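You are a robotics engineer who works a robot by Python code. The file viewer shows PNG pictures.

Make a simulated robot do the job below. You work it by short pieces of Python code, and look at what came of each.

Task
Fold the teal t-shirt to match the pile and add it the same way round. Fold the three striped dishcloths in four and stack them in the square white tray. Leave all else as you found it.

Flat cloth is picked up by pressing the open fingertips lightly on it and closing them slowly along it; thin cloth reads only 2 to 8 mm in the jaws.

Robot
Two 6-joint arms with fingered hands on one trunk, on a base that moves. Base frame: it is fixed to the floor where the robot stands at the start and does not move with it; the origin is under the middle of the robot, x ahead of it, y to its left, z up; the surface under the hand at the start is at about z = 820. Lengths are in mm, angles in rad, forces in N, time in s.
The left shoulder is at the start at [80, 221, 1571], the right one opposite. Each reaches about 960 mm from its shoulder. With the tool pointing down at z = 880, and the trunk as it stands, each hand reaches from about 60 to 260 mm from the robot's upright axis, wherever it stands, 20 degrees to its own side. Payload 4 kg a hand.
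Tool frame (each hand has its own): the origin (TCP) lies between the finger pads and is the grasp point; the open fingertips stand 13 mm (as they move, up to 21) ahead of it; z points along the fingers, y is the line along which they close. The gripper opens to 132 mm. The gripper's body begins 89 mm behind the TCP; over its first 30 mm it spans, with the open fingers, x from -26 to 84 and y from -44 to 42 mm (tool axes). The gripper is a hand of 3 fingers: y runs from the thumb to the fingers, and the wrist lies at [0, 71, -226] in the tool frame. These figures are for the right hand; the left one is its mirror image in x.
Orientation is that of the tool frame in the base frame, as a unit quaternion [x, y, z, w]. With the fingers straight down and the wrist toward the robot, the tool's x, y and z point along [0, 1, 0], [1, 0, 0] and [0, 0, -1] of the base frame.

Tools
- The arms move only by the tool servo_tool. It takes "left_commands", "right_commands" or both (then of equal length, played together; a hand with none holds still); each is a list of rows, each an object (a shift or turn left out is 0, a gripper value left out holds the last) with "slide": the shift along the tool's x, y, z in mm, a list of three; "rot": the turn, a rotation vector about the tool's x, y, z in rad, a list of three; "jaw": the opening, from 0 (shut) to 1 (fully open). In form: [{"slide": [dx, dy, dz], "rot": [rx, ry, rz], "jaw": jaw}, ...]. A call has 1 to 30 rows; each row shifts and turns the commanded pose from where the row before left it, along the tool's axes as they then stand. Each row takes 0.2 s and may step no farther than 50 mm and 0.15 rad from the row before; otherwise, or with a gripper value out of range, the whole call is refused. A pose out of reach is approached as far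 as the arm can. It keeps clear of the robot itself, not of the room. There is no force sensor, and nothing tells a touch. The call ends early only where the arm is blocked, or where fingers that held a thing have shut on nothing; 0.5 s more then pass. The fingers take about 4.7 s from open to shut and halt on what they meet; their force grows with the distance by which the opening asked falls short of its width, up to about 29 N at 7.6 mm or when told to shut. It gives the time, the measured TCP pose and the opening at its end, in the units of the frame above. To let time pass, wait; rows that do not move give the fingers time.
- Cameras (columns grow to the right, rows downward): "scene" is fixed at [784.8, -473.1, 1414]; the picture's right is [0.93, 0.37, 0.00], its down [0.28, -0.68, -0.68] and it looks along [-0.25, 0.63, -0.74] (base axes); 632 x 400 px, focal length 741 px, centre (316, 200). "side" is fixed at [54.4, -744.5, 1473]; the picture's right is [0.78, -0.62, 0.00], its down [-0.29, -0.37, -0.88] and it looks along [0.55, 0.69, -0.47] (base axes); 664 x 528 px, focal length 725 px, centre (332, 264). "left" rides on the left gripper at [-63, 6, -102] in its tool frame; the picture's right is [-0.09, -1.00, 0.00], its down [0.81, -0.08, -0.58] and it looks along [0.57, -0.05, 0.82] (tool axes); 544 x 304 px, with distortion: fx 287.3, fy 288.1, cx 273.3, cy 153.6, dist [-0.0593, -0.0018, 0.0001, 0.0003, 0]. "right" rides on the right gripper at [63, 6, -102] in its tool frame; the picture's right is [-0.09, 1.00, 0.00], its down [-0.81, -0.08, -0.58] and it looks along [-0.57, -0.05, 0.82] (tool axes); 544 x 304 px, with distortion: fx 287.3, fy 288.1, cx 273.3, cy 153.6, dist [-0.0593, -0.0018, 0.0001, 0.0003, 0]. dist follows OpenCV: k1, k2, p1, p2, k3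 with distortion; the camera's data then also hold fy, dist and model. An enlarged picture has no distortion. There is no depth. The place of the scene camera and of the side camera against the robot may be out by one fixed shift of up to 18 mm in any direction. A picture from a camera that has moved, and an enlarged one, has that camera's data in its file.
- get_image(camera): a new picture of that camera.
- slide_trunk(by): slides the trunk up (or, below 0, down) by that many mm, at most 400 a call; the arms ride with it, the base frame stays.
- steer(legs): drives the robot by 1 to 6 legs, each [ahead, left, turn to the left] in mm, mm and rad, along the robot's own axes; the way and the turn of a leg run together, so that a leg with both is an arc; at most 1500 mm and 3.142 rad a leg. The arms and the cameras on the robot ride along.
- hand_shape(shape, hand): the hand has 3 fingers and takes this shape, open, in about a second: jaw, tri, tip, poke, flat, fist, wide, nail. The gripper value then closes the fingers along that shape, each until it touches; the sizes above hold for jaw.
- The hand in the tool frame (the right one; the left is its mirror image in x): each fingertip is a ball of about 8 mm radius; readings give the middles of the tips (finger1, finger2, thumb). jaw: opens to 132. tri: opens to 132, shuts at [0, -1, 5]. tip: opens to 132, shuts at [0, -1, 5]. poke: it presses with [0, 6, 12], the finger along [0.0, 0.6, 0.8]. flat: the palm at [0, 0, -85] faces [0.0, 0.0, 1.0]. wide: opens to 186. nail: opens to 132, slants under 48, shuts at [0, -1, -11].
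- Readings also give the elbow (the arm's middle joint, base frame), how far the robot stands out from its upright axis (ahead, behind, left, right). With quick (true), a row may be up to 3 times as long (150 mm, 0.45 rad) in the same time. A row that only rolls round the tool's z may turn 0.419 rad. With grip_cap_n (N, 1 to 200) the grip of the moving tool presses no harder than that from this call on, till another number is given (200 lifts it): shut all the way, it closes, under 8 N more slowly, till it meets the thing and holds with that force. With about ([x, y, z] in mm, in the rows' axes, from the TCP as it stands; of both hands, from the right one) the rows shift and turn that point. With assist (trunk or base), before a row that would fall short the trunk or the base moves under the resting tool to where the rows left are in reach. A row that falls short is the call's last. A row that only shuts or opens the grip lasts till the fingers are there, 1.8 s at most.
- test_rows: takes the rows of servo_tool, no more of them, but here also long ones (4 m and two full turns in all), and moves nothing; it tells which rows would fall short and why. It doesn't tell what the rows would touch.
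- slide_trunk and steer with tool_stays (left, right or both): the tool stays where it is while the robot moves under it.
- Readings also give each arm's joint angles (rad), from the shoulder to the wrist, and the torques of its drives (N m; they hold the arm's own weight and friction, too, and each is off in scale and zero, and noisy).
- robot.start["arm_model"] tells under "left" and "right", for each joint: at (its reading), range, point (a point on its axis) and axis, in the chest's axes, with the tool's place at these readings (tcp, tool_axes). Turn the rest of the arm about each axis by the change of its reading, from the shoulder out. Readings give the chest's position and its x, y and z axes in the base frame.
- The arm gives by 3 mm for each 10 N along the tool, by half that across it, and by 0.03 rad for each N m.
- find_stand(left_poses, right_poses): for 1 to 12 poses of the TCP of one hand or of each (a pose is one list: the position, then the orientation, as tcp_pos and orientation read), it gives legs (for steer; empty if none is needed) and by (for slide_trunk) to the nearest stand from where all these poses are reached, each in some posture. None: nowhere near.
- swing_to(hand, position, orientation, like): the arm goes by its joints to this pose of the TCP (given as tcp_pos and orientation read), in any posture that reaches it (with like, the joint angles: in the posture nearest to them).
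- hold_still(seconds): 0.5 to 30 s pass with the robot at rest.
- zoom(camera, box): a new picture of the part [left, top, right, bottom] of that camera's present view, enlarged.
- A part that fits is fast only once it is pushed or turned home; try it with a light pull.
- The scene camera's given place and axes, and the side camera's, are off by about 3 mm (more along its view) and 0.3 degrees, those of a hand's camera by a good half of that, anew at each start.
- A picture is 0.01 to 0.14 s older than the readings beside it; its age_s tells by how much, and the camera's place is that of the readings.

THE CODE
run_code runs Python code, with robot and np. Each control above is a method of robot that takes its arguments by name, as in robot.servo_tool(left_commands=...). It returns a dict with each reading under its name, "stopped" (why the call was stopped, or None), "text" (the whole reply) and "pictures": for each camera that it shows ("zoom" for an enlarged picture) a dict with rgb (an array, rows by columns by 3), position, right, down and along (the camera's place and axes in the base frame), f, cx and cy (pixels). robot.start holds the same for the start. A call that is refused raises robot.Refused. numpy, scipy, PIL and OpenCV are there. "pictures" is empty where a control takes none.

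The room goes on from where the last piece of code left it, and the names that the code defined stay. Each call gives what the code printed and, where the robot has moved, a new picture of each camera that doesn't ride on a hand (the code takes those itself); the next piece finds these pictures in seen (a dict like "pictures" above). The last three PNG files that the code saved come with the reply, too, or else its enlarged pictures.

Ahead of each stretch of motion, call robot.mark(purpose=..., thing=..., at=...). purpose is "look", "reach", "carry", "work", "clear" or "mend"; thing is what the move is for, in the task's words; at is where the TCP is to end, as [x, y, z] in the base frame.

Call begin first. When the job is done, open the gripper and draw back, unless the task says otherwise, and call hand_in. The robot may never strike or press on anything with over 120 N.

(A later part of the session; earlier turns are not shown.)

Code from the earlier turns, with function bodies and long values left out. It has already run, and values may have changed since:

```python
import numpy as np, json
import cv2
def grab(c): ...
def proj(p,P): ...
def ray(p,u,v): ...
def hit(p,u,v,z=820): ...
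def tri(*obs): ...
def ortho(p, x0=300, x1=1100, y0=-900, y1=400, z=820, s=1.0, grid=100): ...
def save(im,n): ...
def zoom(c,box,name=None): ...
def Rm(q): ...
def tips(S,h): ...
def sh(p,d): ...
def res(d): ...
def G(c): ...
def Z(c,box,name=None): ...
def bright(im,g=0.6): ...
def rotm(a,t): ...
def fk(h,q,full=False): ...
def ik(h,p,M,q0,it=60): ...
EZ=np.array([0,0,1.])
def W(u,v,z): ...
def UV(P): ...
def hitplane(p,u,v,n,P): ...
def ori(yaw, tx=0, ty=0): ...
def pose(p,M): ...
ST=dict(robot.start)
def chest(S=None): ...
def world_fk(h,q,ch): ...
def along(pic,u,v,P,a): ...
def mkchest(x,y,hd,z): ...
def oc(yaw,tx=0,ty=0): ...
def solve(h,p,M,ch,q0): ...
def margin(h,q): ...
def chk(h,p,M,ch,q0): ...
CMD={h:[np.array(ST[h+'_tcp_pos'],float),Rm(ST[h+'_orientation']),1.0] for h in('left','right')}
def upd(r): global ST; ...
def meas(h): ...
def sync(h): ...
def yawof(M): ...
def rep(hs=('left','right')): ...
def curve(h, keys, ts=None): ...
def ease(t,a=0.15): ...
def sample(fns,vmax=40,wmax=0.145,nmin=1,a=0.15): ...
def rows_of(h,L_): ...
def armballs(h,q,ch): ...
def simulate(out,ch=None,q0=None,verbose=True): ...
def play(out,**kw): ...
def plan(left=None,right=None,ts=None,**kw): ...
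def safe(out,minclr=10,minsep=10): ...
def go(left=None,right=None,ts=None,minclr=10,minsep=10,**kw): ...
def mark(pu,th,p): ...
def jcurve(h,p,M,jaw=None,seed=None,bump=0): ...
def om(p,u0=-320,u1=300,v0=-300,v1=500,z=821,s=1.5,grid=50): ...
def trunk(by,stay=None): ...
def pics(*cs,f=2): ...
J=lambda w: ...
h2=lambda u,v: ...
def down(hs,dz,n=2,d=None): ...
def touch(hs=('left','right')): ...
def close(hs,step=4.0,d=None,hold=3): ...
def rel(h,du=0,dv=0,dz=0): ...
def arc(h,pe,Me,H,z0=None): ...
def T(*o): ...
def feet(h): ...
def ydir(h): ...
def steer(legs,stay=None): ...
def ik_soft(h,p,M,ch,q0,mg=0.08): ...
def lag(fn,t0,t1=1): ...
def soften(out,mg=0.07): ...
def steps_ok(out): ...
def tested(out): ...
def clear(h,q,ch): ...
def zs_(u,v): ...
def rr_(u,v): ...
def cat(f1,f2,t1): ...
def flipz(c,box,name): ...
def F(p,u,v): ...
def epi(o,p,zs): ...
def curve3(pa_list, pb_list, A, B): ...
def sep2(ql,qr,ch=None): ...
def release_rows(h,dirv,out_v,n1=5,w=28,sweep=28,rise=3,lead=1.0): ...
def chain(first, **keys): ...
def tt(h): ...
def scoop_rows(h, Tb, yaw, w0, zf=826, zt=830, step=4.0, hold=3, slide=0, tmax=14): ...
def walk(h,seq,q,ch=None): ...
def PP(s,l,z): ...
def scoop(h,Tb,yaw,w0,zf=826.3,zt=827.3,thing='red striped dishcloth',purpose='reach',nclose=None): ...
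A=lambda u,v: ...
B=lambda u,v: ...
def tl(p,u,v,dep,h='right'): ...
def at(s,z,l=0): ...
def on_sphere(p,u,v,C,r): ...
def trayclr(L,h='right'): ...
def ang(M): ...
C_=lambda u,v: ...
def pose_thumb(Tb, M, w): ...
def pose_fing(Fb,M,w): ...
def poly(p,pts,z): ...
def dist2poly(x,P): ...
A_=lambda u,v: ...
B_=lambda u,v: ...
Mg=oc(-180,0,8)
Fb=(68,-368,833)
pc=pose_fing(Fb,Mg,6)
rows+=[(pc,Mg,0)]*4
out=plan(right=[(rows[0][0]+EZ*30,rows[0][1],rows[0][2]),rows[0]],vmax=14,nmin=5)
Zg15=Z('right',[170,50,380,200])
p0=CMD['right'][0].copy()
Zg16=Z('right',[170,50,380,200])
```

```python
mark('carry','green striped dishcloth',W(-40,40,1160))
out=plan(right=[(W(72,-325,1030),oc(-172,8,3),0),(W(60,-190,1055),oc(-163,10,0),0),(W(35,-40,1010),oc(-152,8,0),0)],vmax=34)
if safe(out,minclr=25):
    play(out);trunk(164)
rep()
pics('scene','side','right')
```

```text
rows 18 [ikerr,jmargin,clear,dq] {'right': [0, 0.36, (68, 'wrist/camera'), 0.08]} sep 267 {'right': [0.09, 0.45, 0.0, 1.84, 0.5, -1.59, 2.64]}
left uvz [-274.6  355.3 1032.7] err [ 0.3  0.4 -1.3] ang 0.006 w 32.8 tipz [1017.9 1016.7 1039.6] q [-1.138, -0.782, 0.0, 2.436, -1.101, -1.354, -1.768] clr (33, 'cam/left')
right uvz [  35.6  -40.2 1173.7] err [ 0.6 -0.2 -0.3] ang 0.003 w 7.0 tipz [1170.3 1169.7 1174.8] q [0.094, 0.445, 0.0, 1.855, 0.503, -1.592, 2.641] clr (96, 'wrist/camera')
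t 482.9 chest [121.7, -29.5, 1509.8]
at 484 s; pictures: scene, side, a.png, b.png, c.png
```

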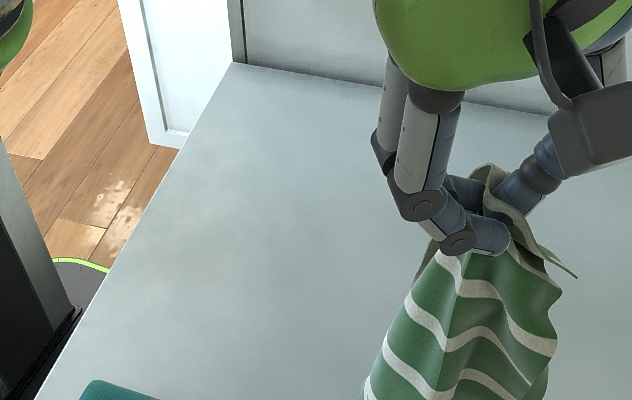

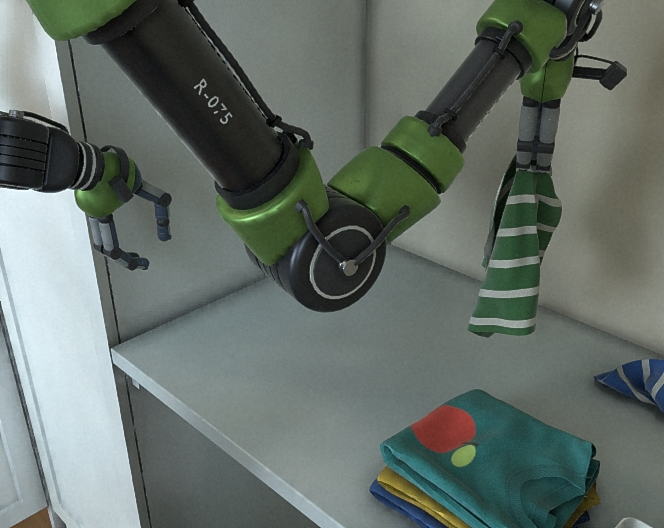

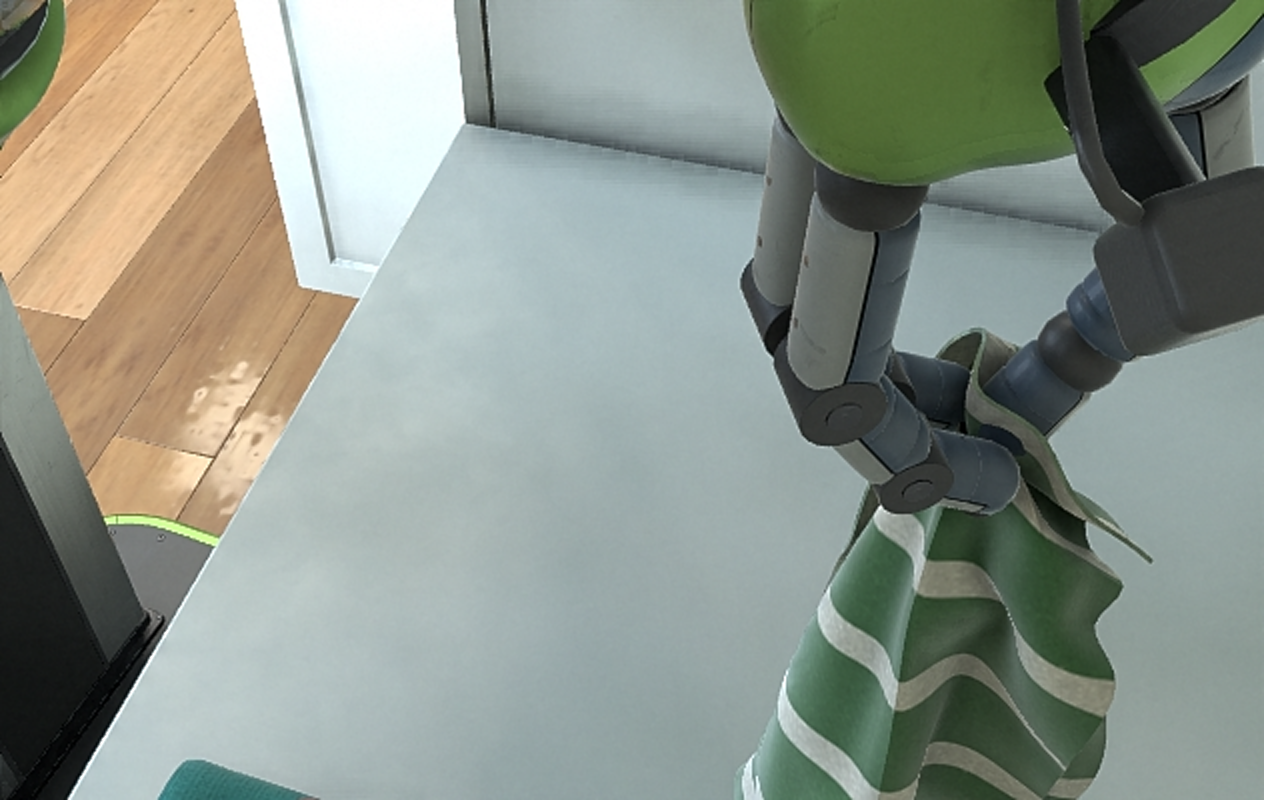

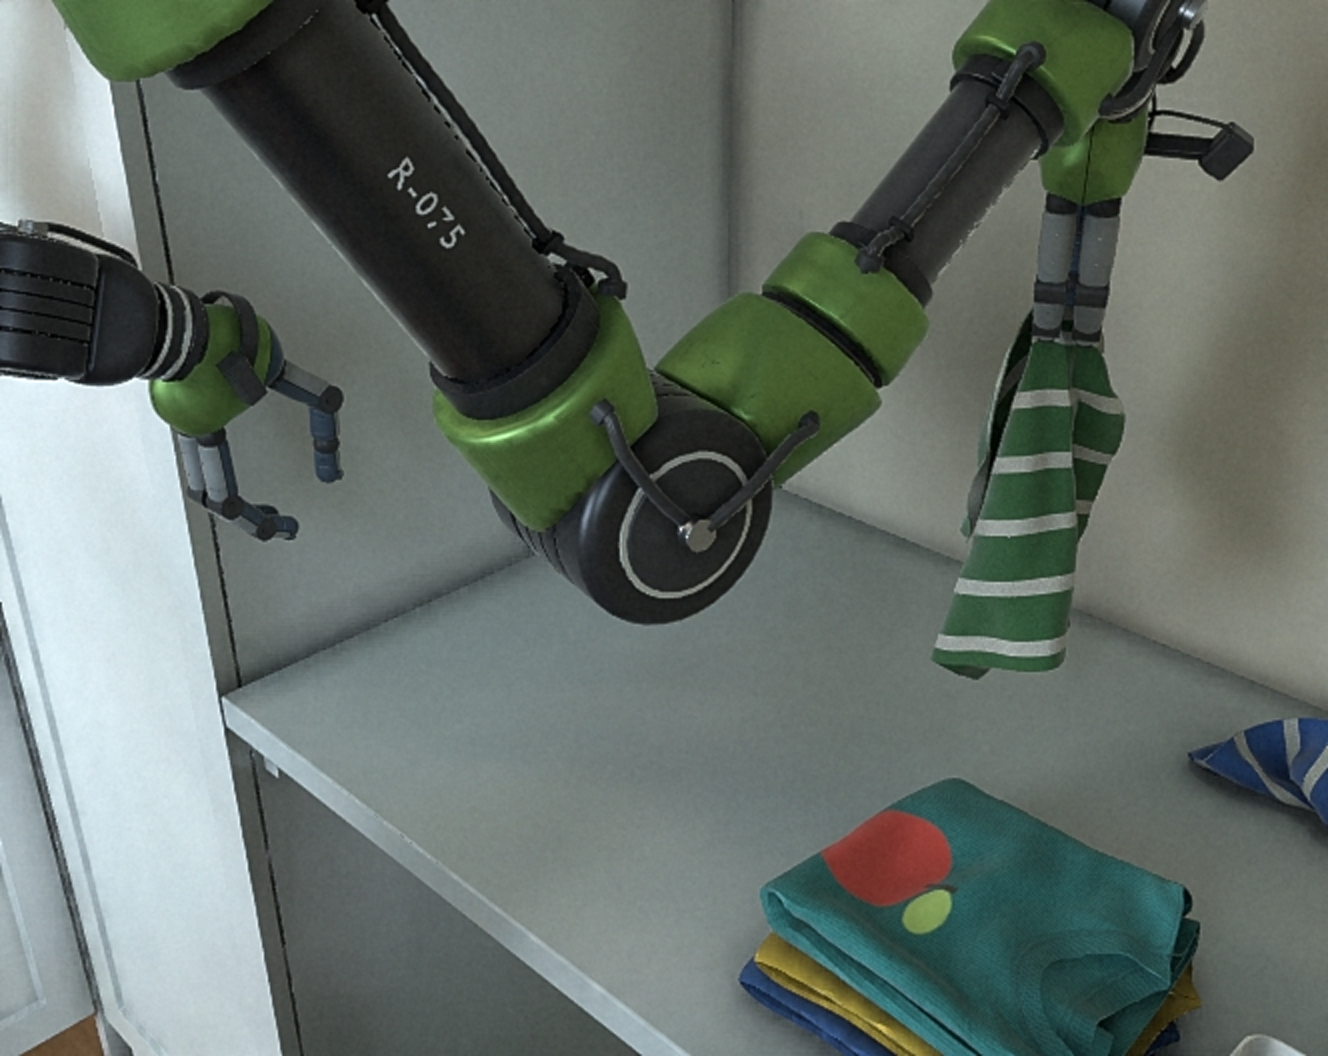

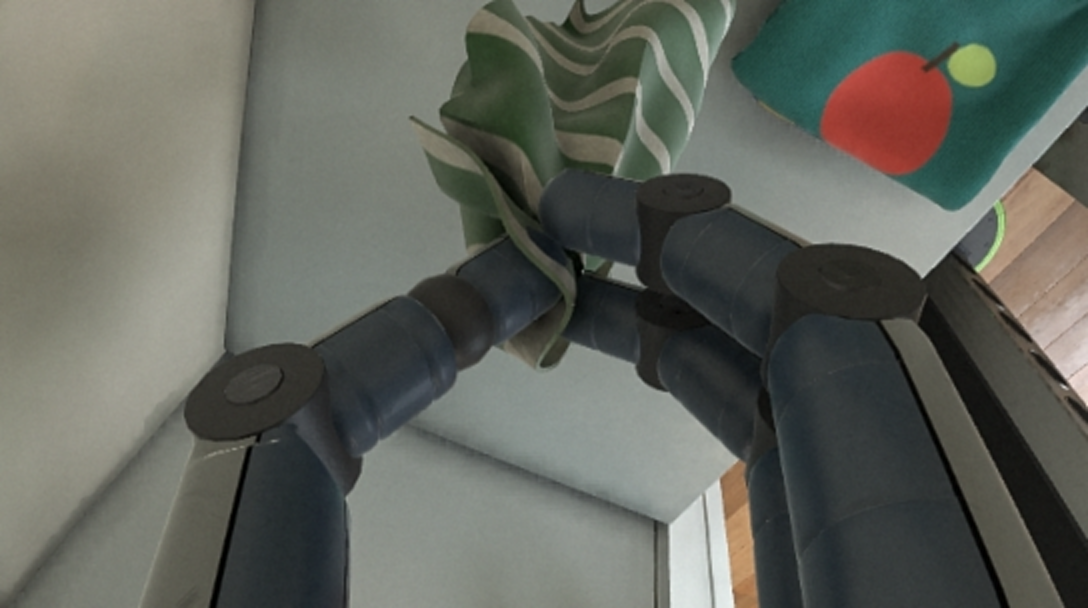

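```python
mark('reach','green striped dishcloth',W(-35,200,990))
out=plan(right=[(W(-25,40,1170),oc(-148,8,0),0)],left=[(W(-150,290,1020),oc(-178,12,25),J(38)),(W(-35,200,990),oc(-178,0,52),J(38))],vmax=26)
if safe(out,minclr=20): play(out);upd(robot.hold_still(seconds=0.8))
rep()
S,Sd,Lc=pics('scene','side','left')
```

```text
rows 14 [ikerr,jmargin,clear,dq] {'left': [0, 0.13, (11, 'fore/left'), 0.23], 'right': [0, 0.28, (95, 'wrist/camera'), 0.02]} sep 197 {'left': [-0.09, -0.04, 0.0, 1.71, 0.66, -0.76, -2.81], 'right': [-0.05, 0.3, 0.0, 2.07, 0.45, -1.63, 2.72]}
left uvz [-274.6  355.3 1032.7] err [ 0.3  0.4 -1.3] ang 0.006 w 32.8 tipz [1017.9 1016.7 1039.6] q [-1.138, -0.782, 0.0, 2.436, -1.101, -1.354, -1.768] clr (33, 'cam/left')
right uvz [  35.6  -40.2 1173.7] err [ 0.6 -0.2 -0.3] ang 0.003 w 7.0 tipz [1170.3 1169.7 1174.8] q [0.094, 0.445, 0.0, 1.855, 0.503, -1.592, 2.641] clr (96, 'wrist/camera')
t 482.9 chest [121.7, -29.5, 1509.8]
at 485 s; pictures: a.png, b.png, c.png
```

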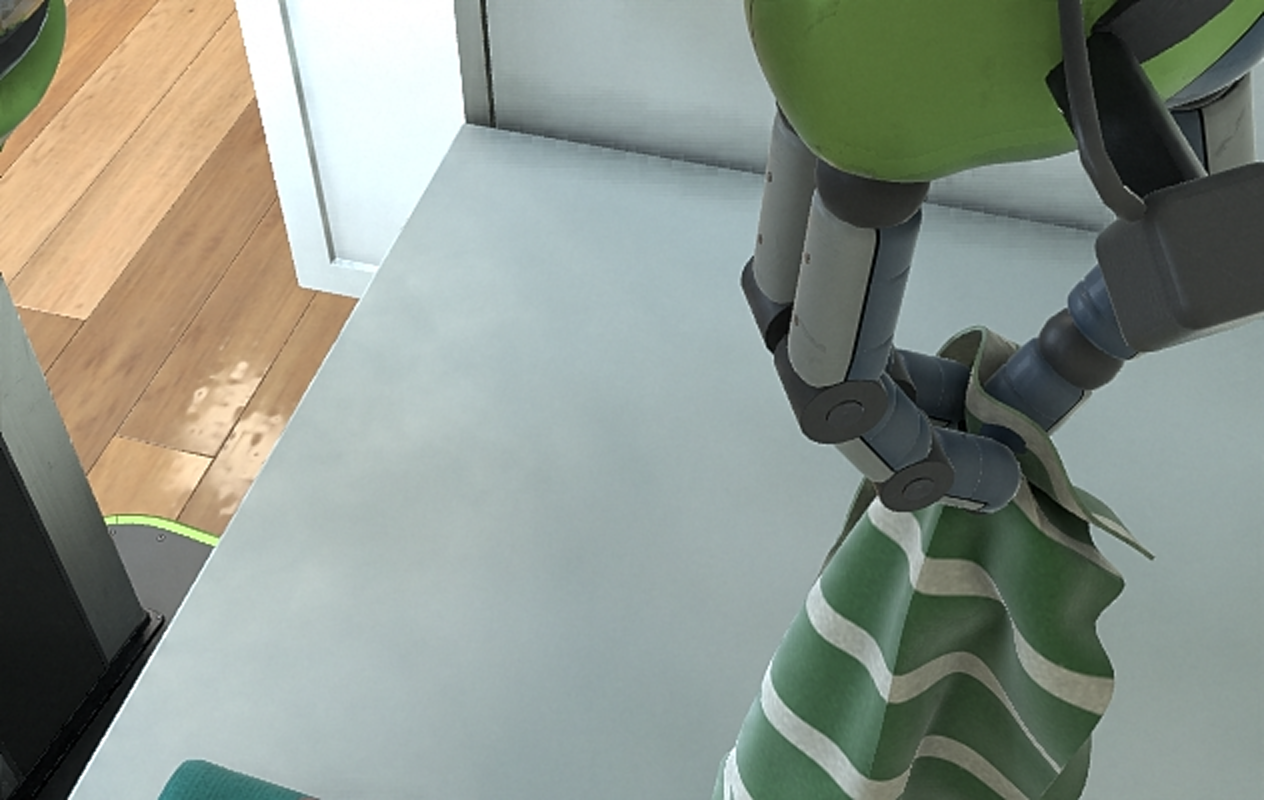

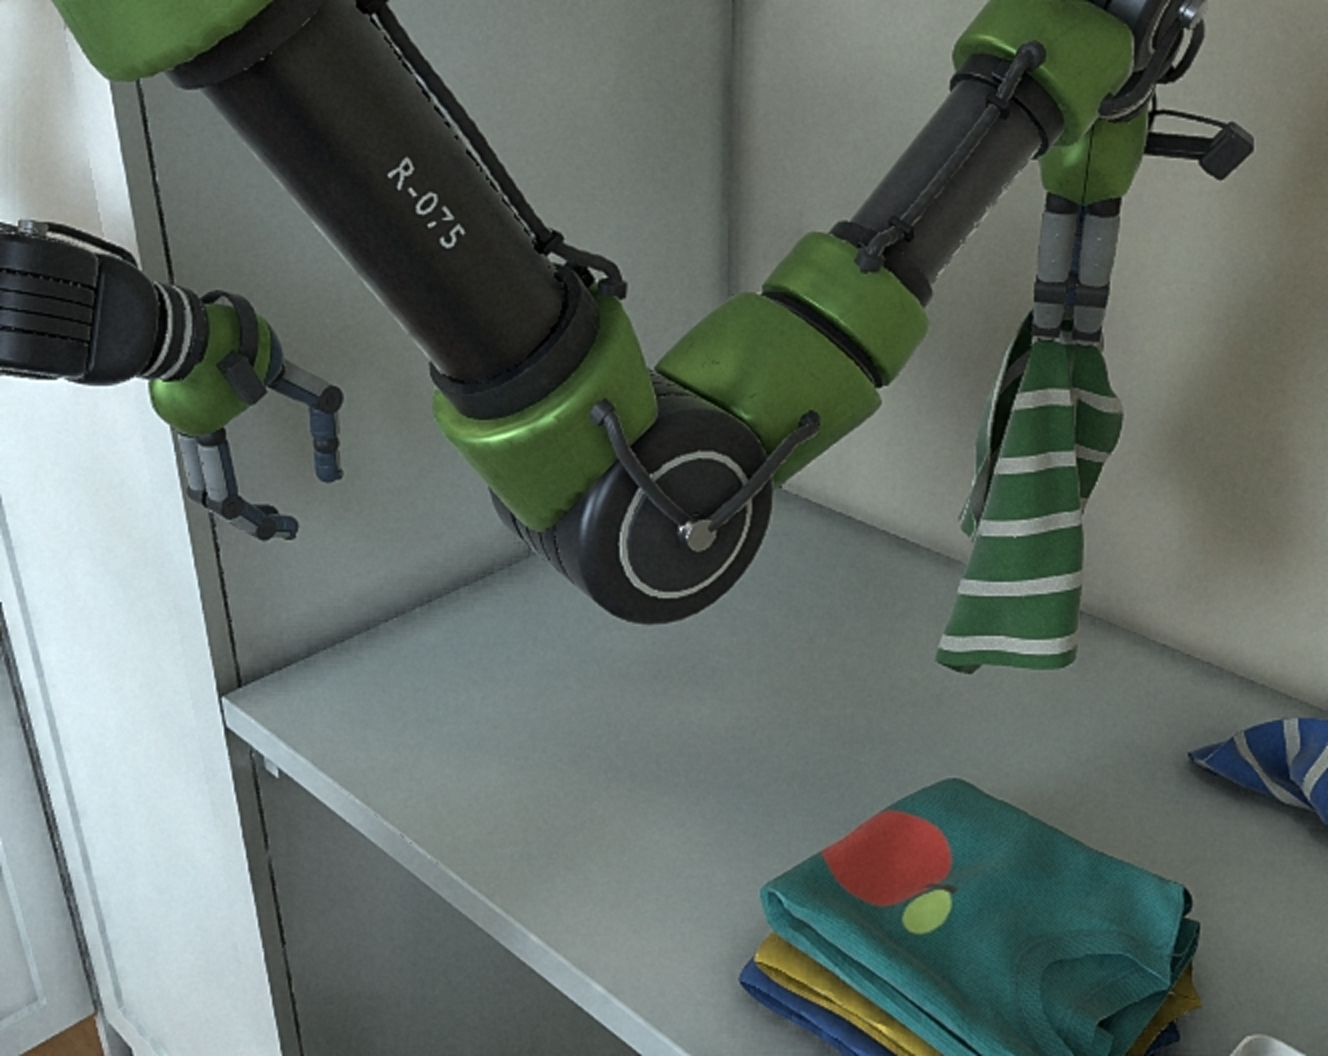

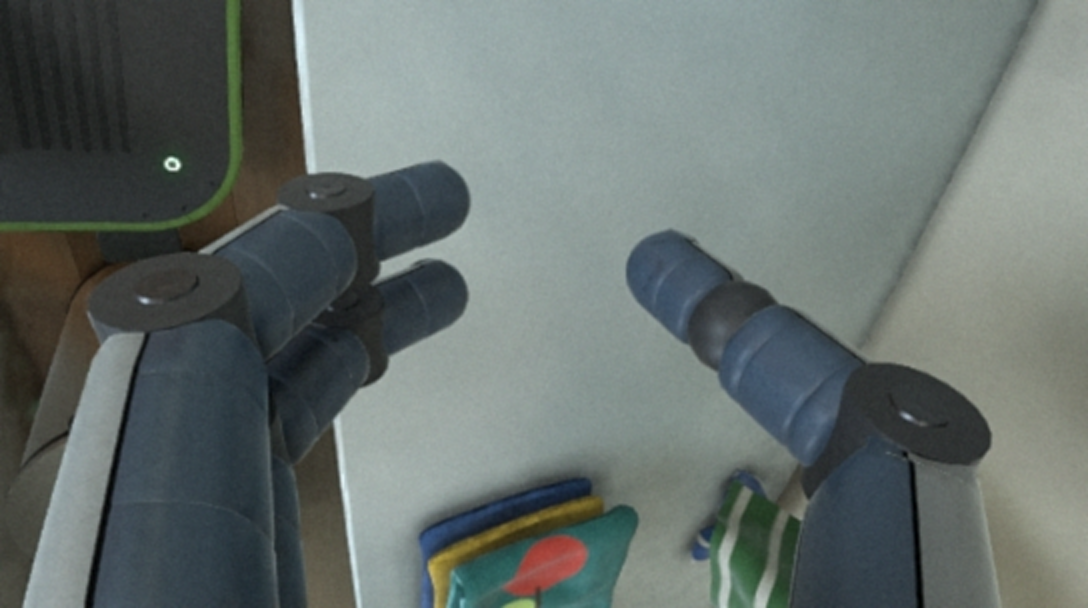

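```python
mark('reach','green striped dishcloth',W(-35,175,990))
out=plan(right=[(W(-25,25,1170),oc(-148,8,0),0)],left=[(W(-200,275,1025),oc(-178,16,6),J(38)),(W(-100,205,1003),oc(-178,7,28),J(38)),(W(-35,175,990),oc(-178,0,52),J(38))],vmax=28)
if safe(out,minclr=20): play(out);upd(robot.hold_still(seconds=0.8))
rep()
S,Sd,Lc=pics('scene','side','left')
```

```text
rows 16 [ikerr,jmargin,clear,dq] {'left': [0, 0.13, (23, 'fore/left'), 0.16], 'right': [0, 0.3, (95, 'wrist/camera'), 0.02]} sep 189 {'left': [-0.16, -0.02, 0.0, 1.69, 0.6, -0.72, -2.73], 'right': [-0.02, 0.31, 0.0, 2.06, 0.48, -1.64, 2.7]}
left uvz [-36.  174.4 990.6] err [-0.9 -0.7  0.6] ang 0.005 w 36.5 tipz [977.4 995.9 987.9] q [-0.159, -0.037, 0.0, 1.709, 0.604, -0.731, -2.73] clr (24, 'fore/left')
right uvz [ -24.6   24.1 1170.2] err [ 0.5 -0.9  0.2] ang 0.002 w 6.9 tipz [1166.9 1166.2 1171.3] q [-0.017, 0.3, 0.0, 2.084, 0.476, -1.651, 2.7] clr (171, 'wrist/camera')
t 490.9 chest [122.9, -30.1, 1509.8]
at 492 s; pictures: scene, side, a.png, b.png, c.png
```

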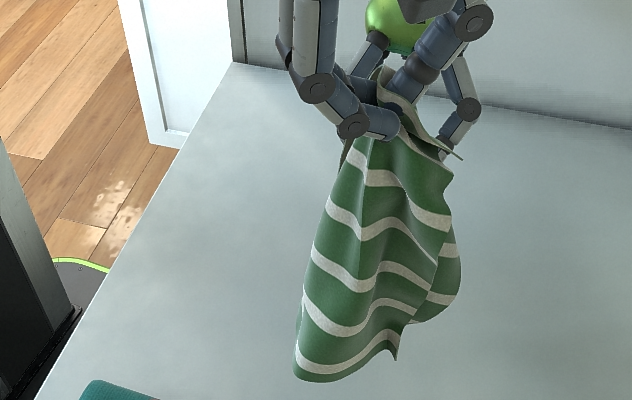

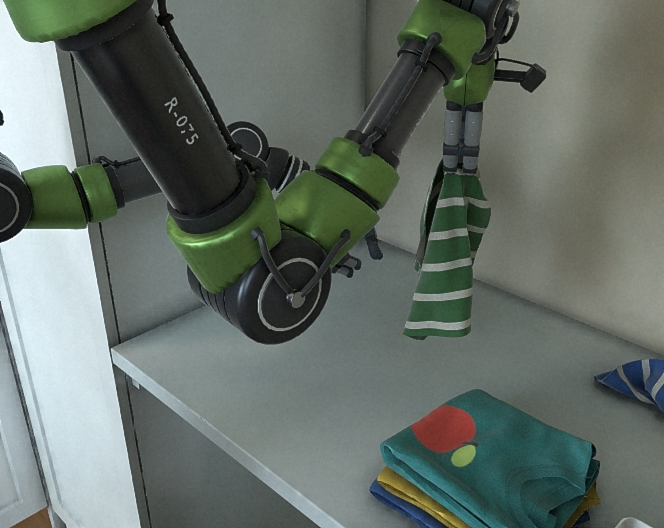

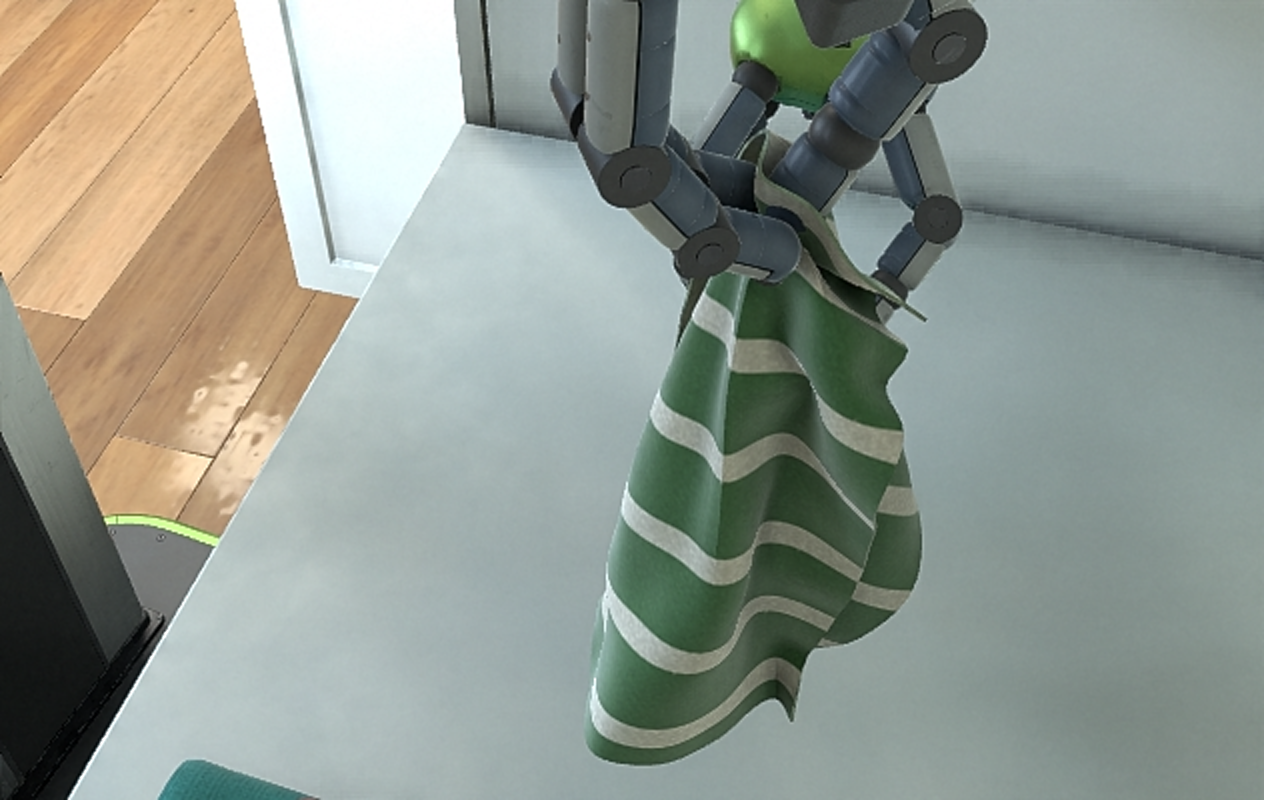

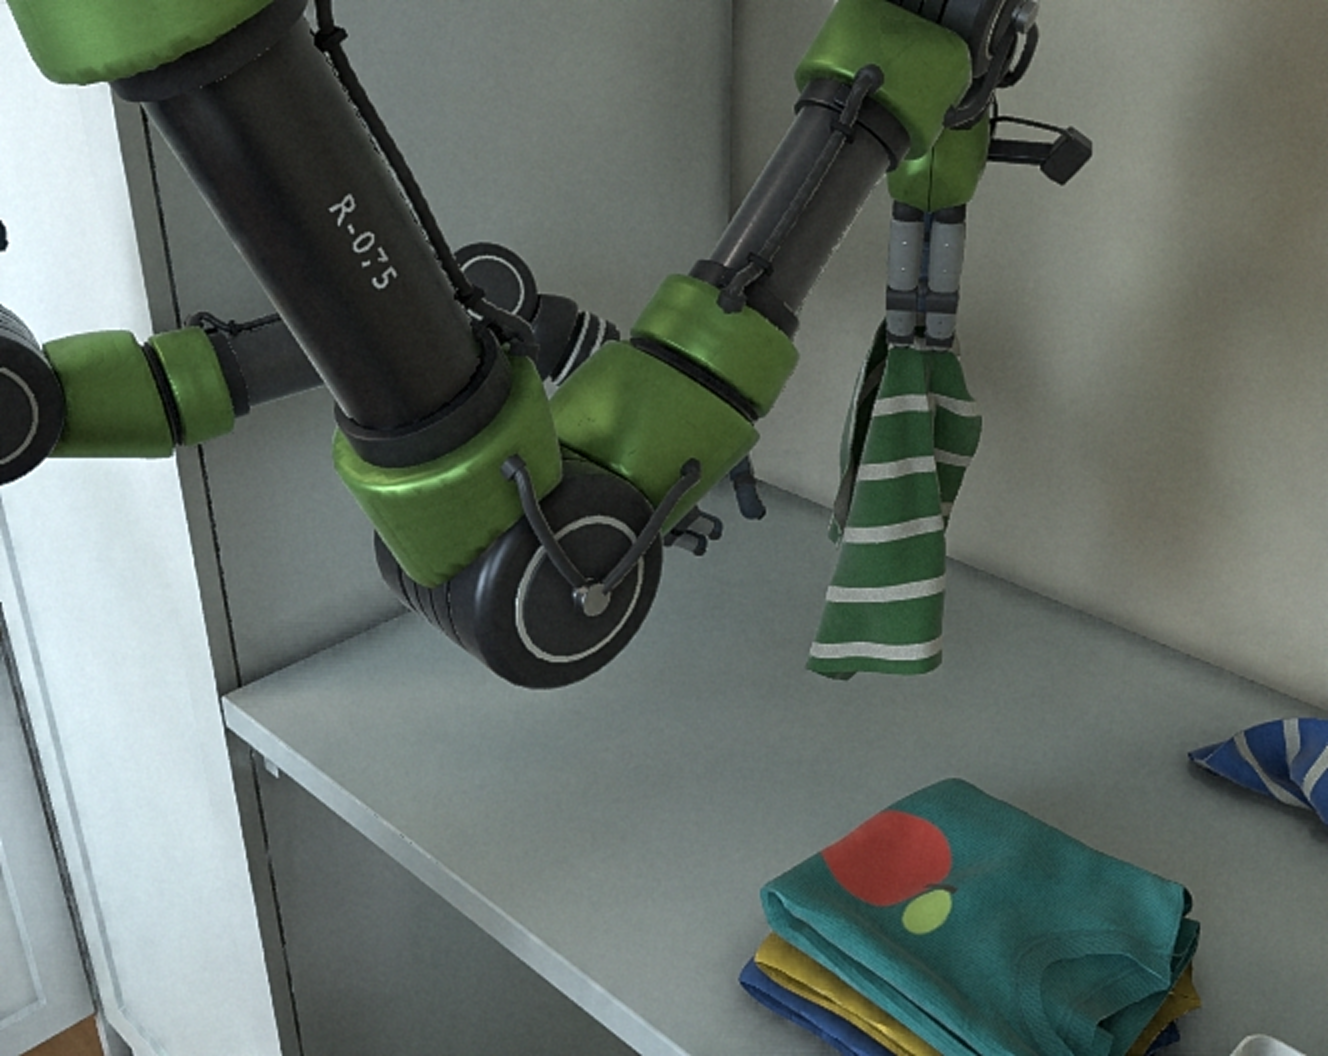

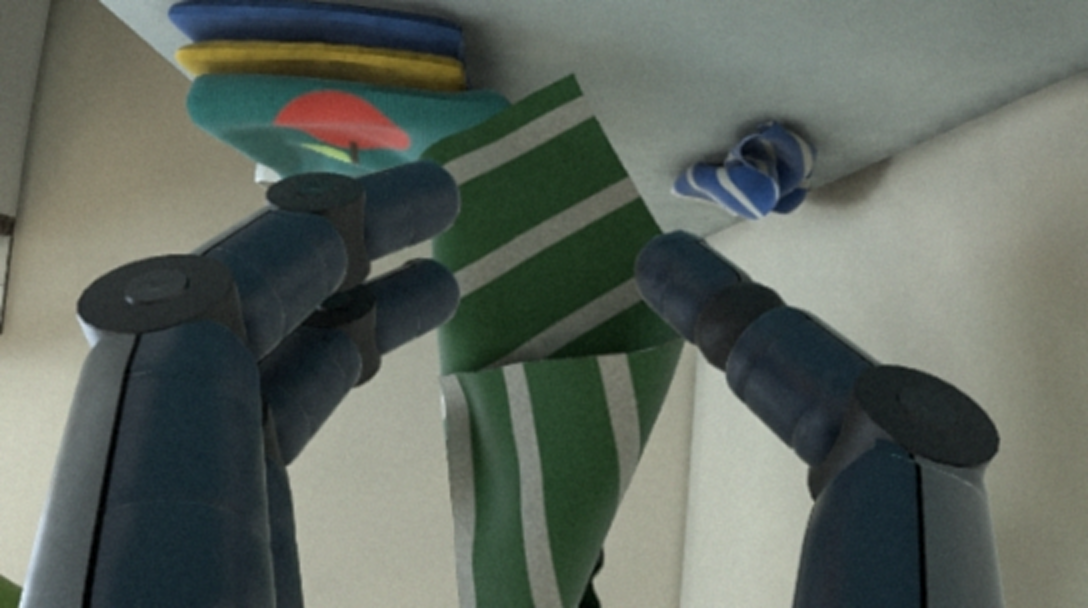

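```python
Lz=flipz('left',[190,130,360,304],'a.png')
Sz=Z('side',[390,160,500,345]);save(cv2.resize(Sz['rgb'],None,fx=2,fy=2,interpolation=cv2.INTER_CUBIC),'b.png')
Sz2=Z('side',[400,235,445,285]);save(cv2.resize(Sz2['rgb'],None,fx=1.5,fy=1.5,interpolation=cv2.INTER_CUBIC),'c.png')
```

```text
at 497 s; pictures: a.png, b.png, c.png
```

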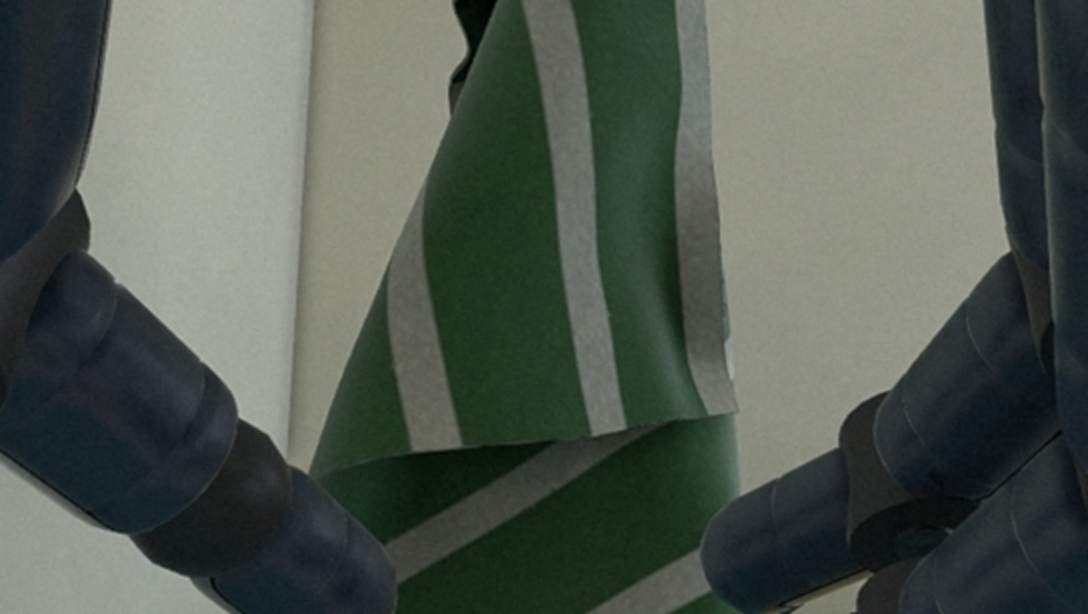

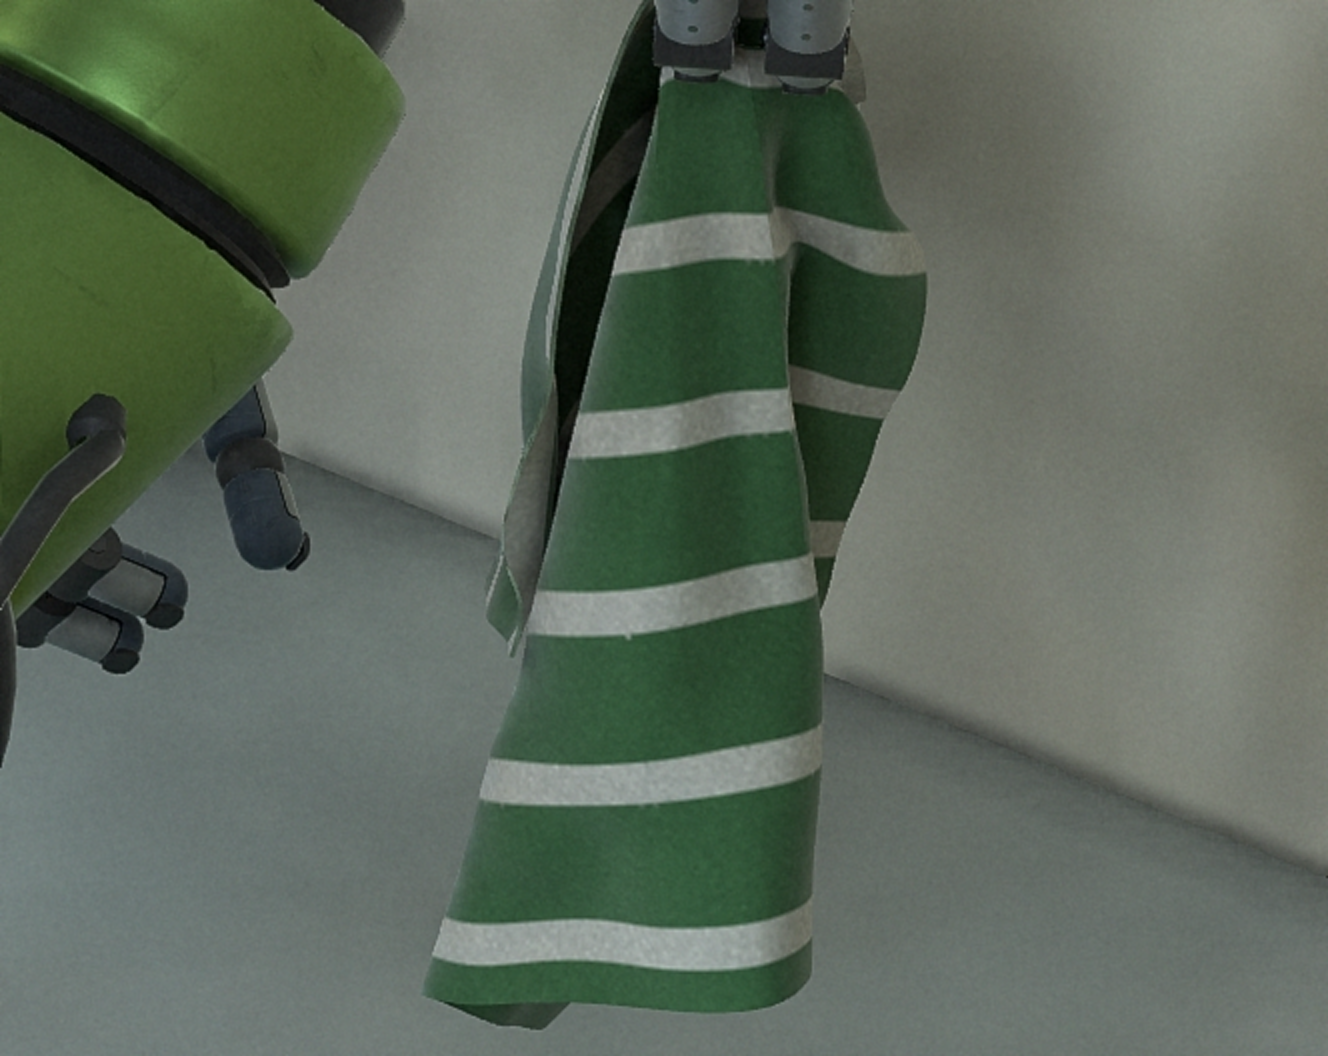

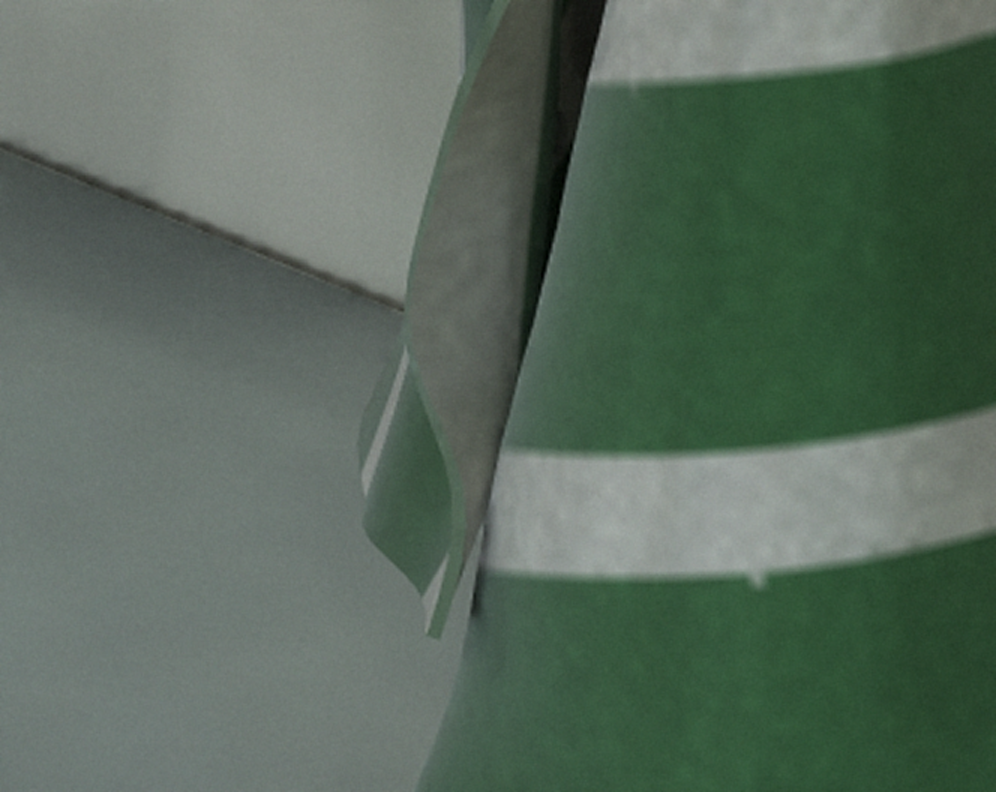

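```python
print('C',T(F(Lz,737,412),(Sz,*h2(513,655))))
print('s2',T(F(Lz,607,433),(Sz,*h2(488,605))))
print('edge',curve3([(735,370),(727,300),(720,220),(712,120),(706,10)],[(513,655),(520,600),(503,545),(510,480),(535,425),(553,385),(558,290),(575,200),(600,110),(640,10)],lambda u,v:F(Lz,u,v),lambda u,v:(Sz,*h2(u,v))))
print(UV(Lz['position']),UV(Sz['position']))
S=G('scene');Rr=G('right')
print('B',T((Lc,*h2(574,74)),(Sz,*h2(540,1028))))
```

```text
C (array([ -67.3,   48.1, 1023.5]), [1.0, 1.0])
s2 (array([ -37.7,   78.4, 1014.3]), [0.6, 0.6])
edge [([-67.0, 48.0, 1033.0], 0.2), ([-63.0, 56.0, 1048.0], 0.2), ([-60.0, 56.0, 1066.0], 0.0), ([-56.0, 50.0, 1091.0], 0.2), ([-52.0, 52.0, 1116.0], 0.4)]
[ -45.7  293.9 1003. ] [-739.6 -454.9 1479.3]
B (array([-22.6,  64.9, 893.5]), [0.5, 0.5])
at 500 s; pictures: none, as the robot has not moved
```

```python
ch=chest();qL=np.array(ST['left_joint angles']);qR=np.array(ST['right_joint angles'])
def rotz(d,a): a=np.radians(a);return np.array([d[0]*np.cos(a)-d[1]*np.sin(a),d[0]*np.sin(a)+d[1]*np.cos(a),d[2]])
off=np.array([-63,56,1050])-np.array([-24.6,24.1,1170.2])
for PR,yR in[((-25,25,1170),-162),((40,10,1150),-164),((90,0,1130),-166),((90,40,1120),-162)]:
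    MR=oc(yR,8,0);q2,e2=solve('right',W(*PR),MR,ch,qR);P=np.array(PR)+rotz(off,yR+148)
    for yL,ty in[(-130,60),(-115,60),(-115,75),(-100,65)]:
        M_=oc(yL,0,ty);p_=pose_fing(P,M_,30);q1,e1=solve('left',p_,M_,ch,qL)
        A=armballs('left',q1,ch);B=armballs('right',q2,ch);s=min(np.linalg.norm(a-b)-r-s_ for a,r in A for b,s_ in B)
        print(PR,yR,round(e2),q2[5:].round(2),'|',yL,ty,round(e1),q1.round(2),clear('left',q1,ch),'sep',round(s))
```

```text
(-25, 25, 1170) -162 0 [-1.58  2.9 ] | -130 60 0 [-0.79 -0.02  0.    1.78 -1.01 -1.13 -0.81] (78, 'elbow/left') sep 73
(-25, 25, 1170) -162 0 [-1.58  2.9 ] | -115 60 0 [-0.9   0.07  0.    1.69 -1.14 -1.44 -0.62] (75, 'elbow/left') sep 23
(-25, 25, 1170) -162 0 [-1.58  2.9 ] | -115 75 0 [-0.93  0.02  0.    1.59 -1.36 -1.34 -0.25] (79, 'elbow/left') sep 34
(-25, 25, 1170) -162 0 [-1.58  2.9 ] | -100 65 0 [-0.98  0.17  0.    1.51 -1.25 -1.71 -0.36] (87, 'elbow/left') sep -9
(40, 10, 1150) -164 0 [-1.45  2.87] | -130 60 0 [-0.68  0.13  0.    1.56 -1.01 -1.   -0.79] (57, 'elbow/left') sep 83
(40, 10, 1150) -164 0 [-1.45  2.87] | -115 60 0 [-0.79  0.2   0.    1.47 -1.13 -1.31 -0.58] (68, 'elbow/left') sep 36
(40, 10, 1150) -164 0 [-1.45  2.87] | -115 75 0 [-0.81  0.16  0.    1.36 -1.38 -1.21 -0.19] (68, 'elbow/left') sep 64
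(40, 10, 1150) -164 0 [-1.45  2.87] | -100 65 0 [-0.87  0.3   0.    1.27 -1.24 -1.57 -0.3 ] (92, 'elbow/left') sep 12
(90, 0, 1130) -166 0 [-1.32  2.86] | -130 60 0 [-0.62  0.25  0.    1.34 -1.04 -0.89 -0.73] (50, 'elbow/left') sep 86
(90, 0, 1130) -166 0 [-1.32  2.86] | -115 60 0 [-0.72  0.32  0.    1.24 -1.15 -1.2  -0.51] (72, 'elbow/left') sep 54
(90, 0, 1130) -166 0 [-1.32  2.86] | -115 75 0 [-0.74  0.29  0.    1.12 -1.42 -1.12 -0.09] (70, 'elbow/left') sep 93
(90, 0, 1130) -166 0 [-1.32  2.86] | -100 65 0 [-0.8   0.44  0.    1.01 -1.25 -1.46 -0.2 ] (89, 'upper/left') sep 37
(90, 40, 1120) -162 0 [-1.3   2.85] | -130 60 0 [-0.56  0.18  0.    1.41 -1.01 -0.84 -0.76] (43, 'elbow/left') sep 87
(90, 40, 1120) -162 0 [-1.3   2.85] | -115 60 0 [-0.67  0.24  0.    1.33 -1.14 -1.16 -0.53] (56, 'elbow/left') sep 68
(90, 40, 1120) -162 0 [-1.3   2.85] | -115 75 0 [-0.69  0.2   0.    1.21 -1.43 -1.07 -0.1 ] (56, 'elbow/left') sep 93
(90, 40, 1120) -162 0 [-1.3   2.85] | -100 65 0 [-0.76  0.34  0.    1.14 -1.25 -1.43 -0.24] (81, 'elbow/left') sep 47
at 500 s; pictures: none, as the robot has not moved
```

```python
ML=oc(-116,0,70);wL=34
pL=pose_fing((-2,68,980),ML,wL);print(UV(pL))
mark('reach','green striped dishcloth',pL)
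out=plan(right=[(W(35,18,1135),oc(-160,8,0),0),(W(70,15,1092),oc(-168,8,0),0)],left=[(W(-20,140,990),oc(-145,0,62),J(wL)),(pL,ML,J(wL))],vmax=20)
if safe(out,minclr=20,minsep=30): play(out);upd(robot.hold_still(seconds=0.5))
rep()
Lc=G('left');save(cv2.resize(Lc['rgb'][::-1,::-1],None,fx=2,fy=2,interpolation=cv2.INTER_CUBIC),'a.png')
c=proj(G('side'),W(45,50,975));Sz=Z('side',[c[0]-70,c[1]-80,c[0]+70,c[1]+80]);save(cv2.resize(Sz['rgb'],None,fx=1.6,fy=1.6,interpolation=cv2.INTER_CUBIC),'b.png')
c=proj(G('scene'),W(45,40,975));Cz=Z('scene',[c[0]-130,c[1]-110,c[0]+130,c[1]+110]);save(cv2.resize(Cz['rgb'],None,fx=1.6,fy=1.6,interpolation=cv2.INTER_CUBIC),'c.png')
```

```text
[  4.7  92.5 981.7]
rows 10 [ikerr,jmargin,clear,dq] {'left': [0, 0.33, (27, 'fore/left'), 0.48], 'right': [0, 0.09, (165, 'wrist/camera'), 0.05]} sep 83 {'left': [-0.8, 0.12, 0.0, 1.32, -1.34, -1.17, -0.19], 'right': [-0.08, 0.38, 0.0, 1.68, 0.2, -1.25, 2.91]}
left uvz [  4.2  92.4 982.4] err [-0.5 -0.2  0.7] ang 0.007 w 33.7 tipz [969.7 992.1 980.9] q [-0.801, 0.106, 0.0, 1.344, -1.33, -1.178, -0.209] clr (67, 'elbow/left')
right uvz [  70.    14.6 1092.3] err [ 0.  -0.4  0.3] ang 0.007 w 6.8 tipz [1087.3 1088.3 1093.4] q [-0.08, 0.372, 0.0, 1.707, 0.197, -1.255, 2.915] clr (171, 'thumb/back')
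t 504.0 chest [123.2, -30.7, 1509.8]
Traceback (most recent call last):
  File "code229", line 9, in <module>
    c=proj(G('scene'),W(45,40,975));Cz=Z('scene',[c[0]-130,c[1]-110,c[0]+130,c[1]+110]);save(cv2.resize(Cz['rgb'],None,fx=1.6,fy=1.6,interpolation=cv2.INTER_CUBIC),'c.png')
                                       ~^^^^^^^^^^^^^^^^^^^^^^^^^^^^^^^^^^^^^^^^^^^^^^^
  File "code6", line 6, in Z
    p=zoom(c,box,name)
  File "code3", line 3, in zoom
    r=robot.zoom(camera=c,box=box); p=r['pictures']['zoom']
Refused: 426.39494147791066 is not a number from 0 to 400
at 505 s; pictures: scene, side, a.png, b.png
```

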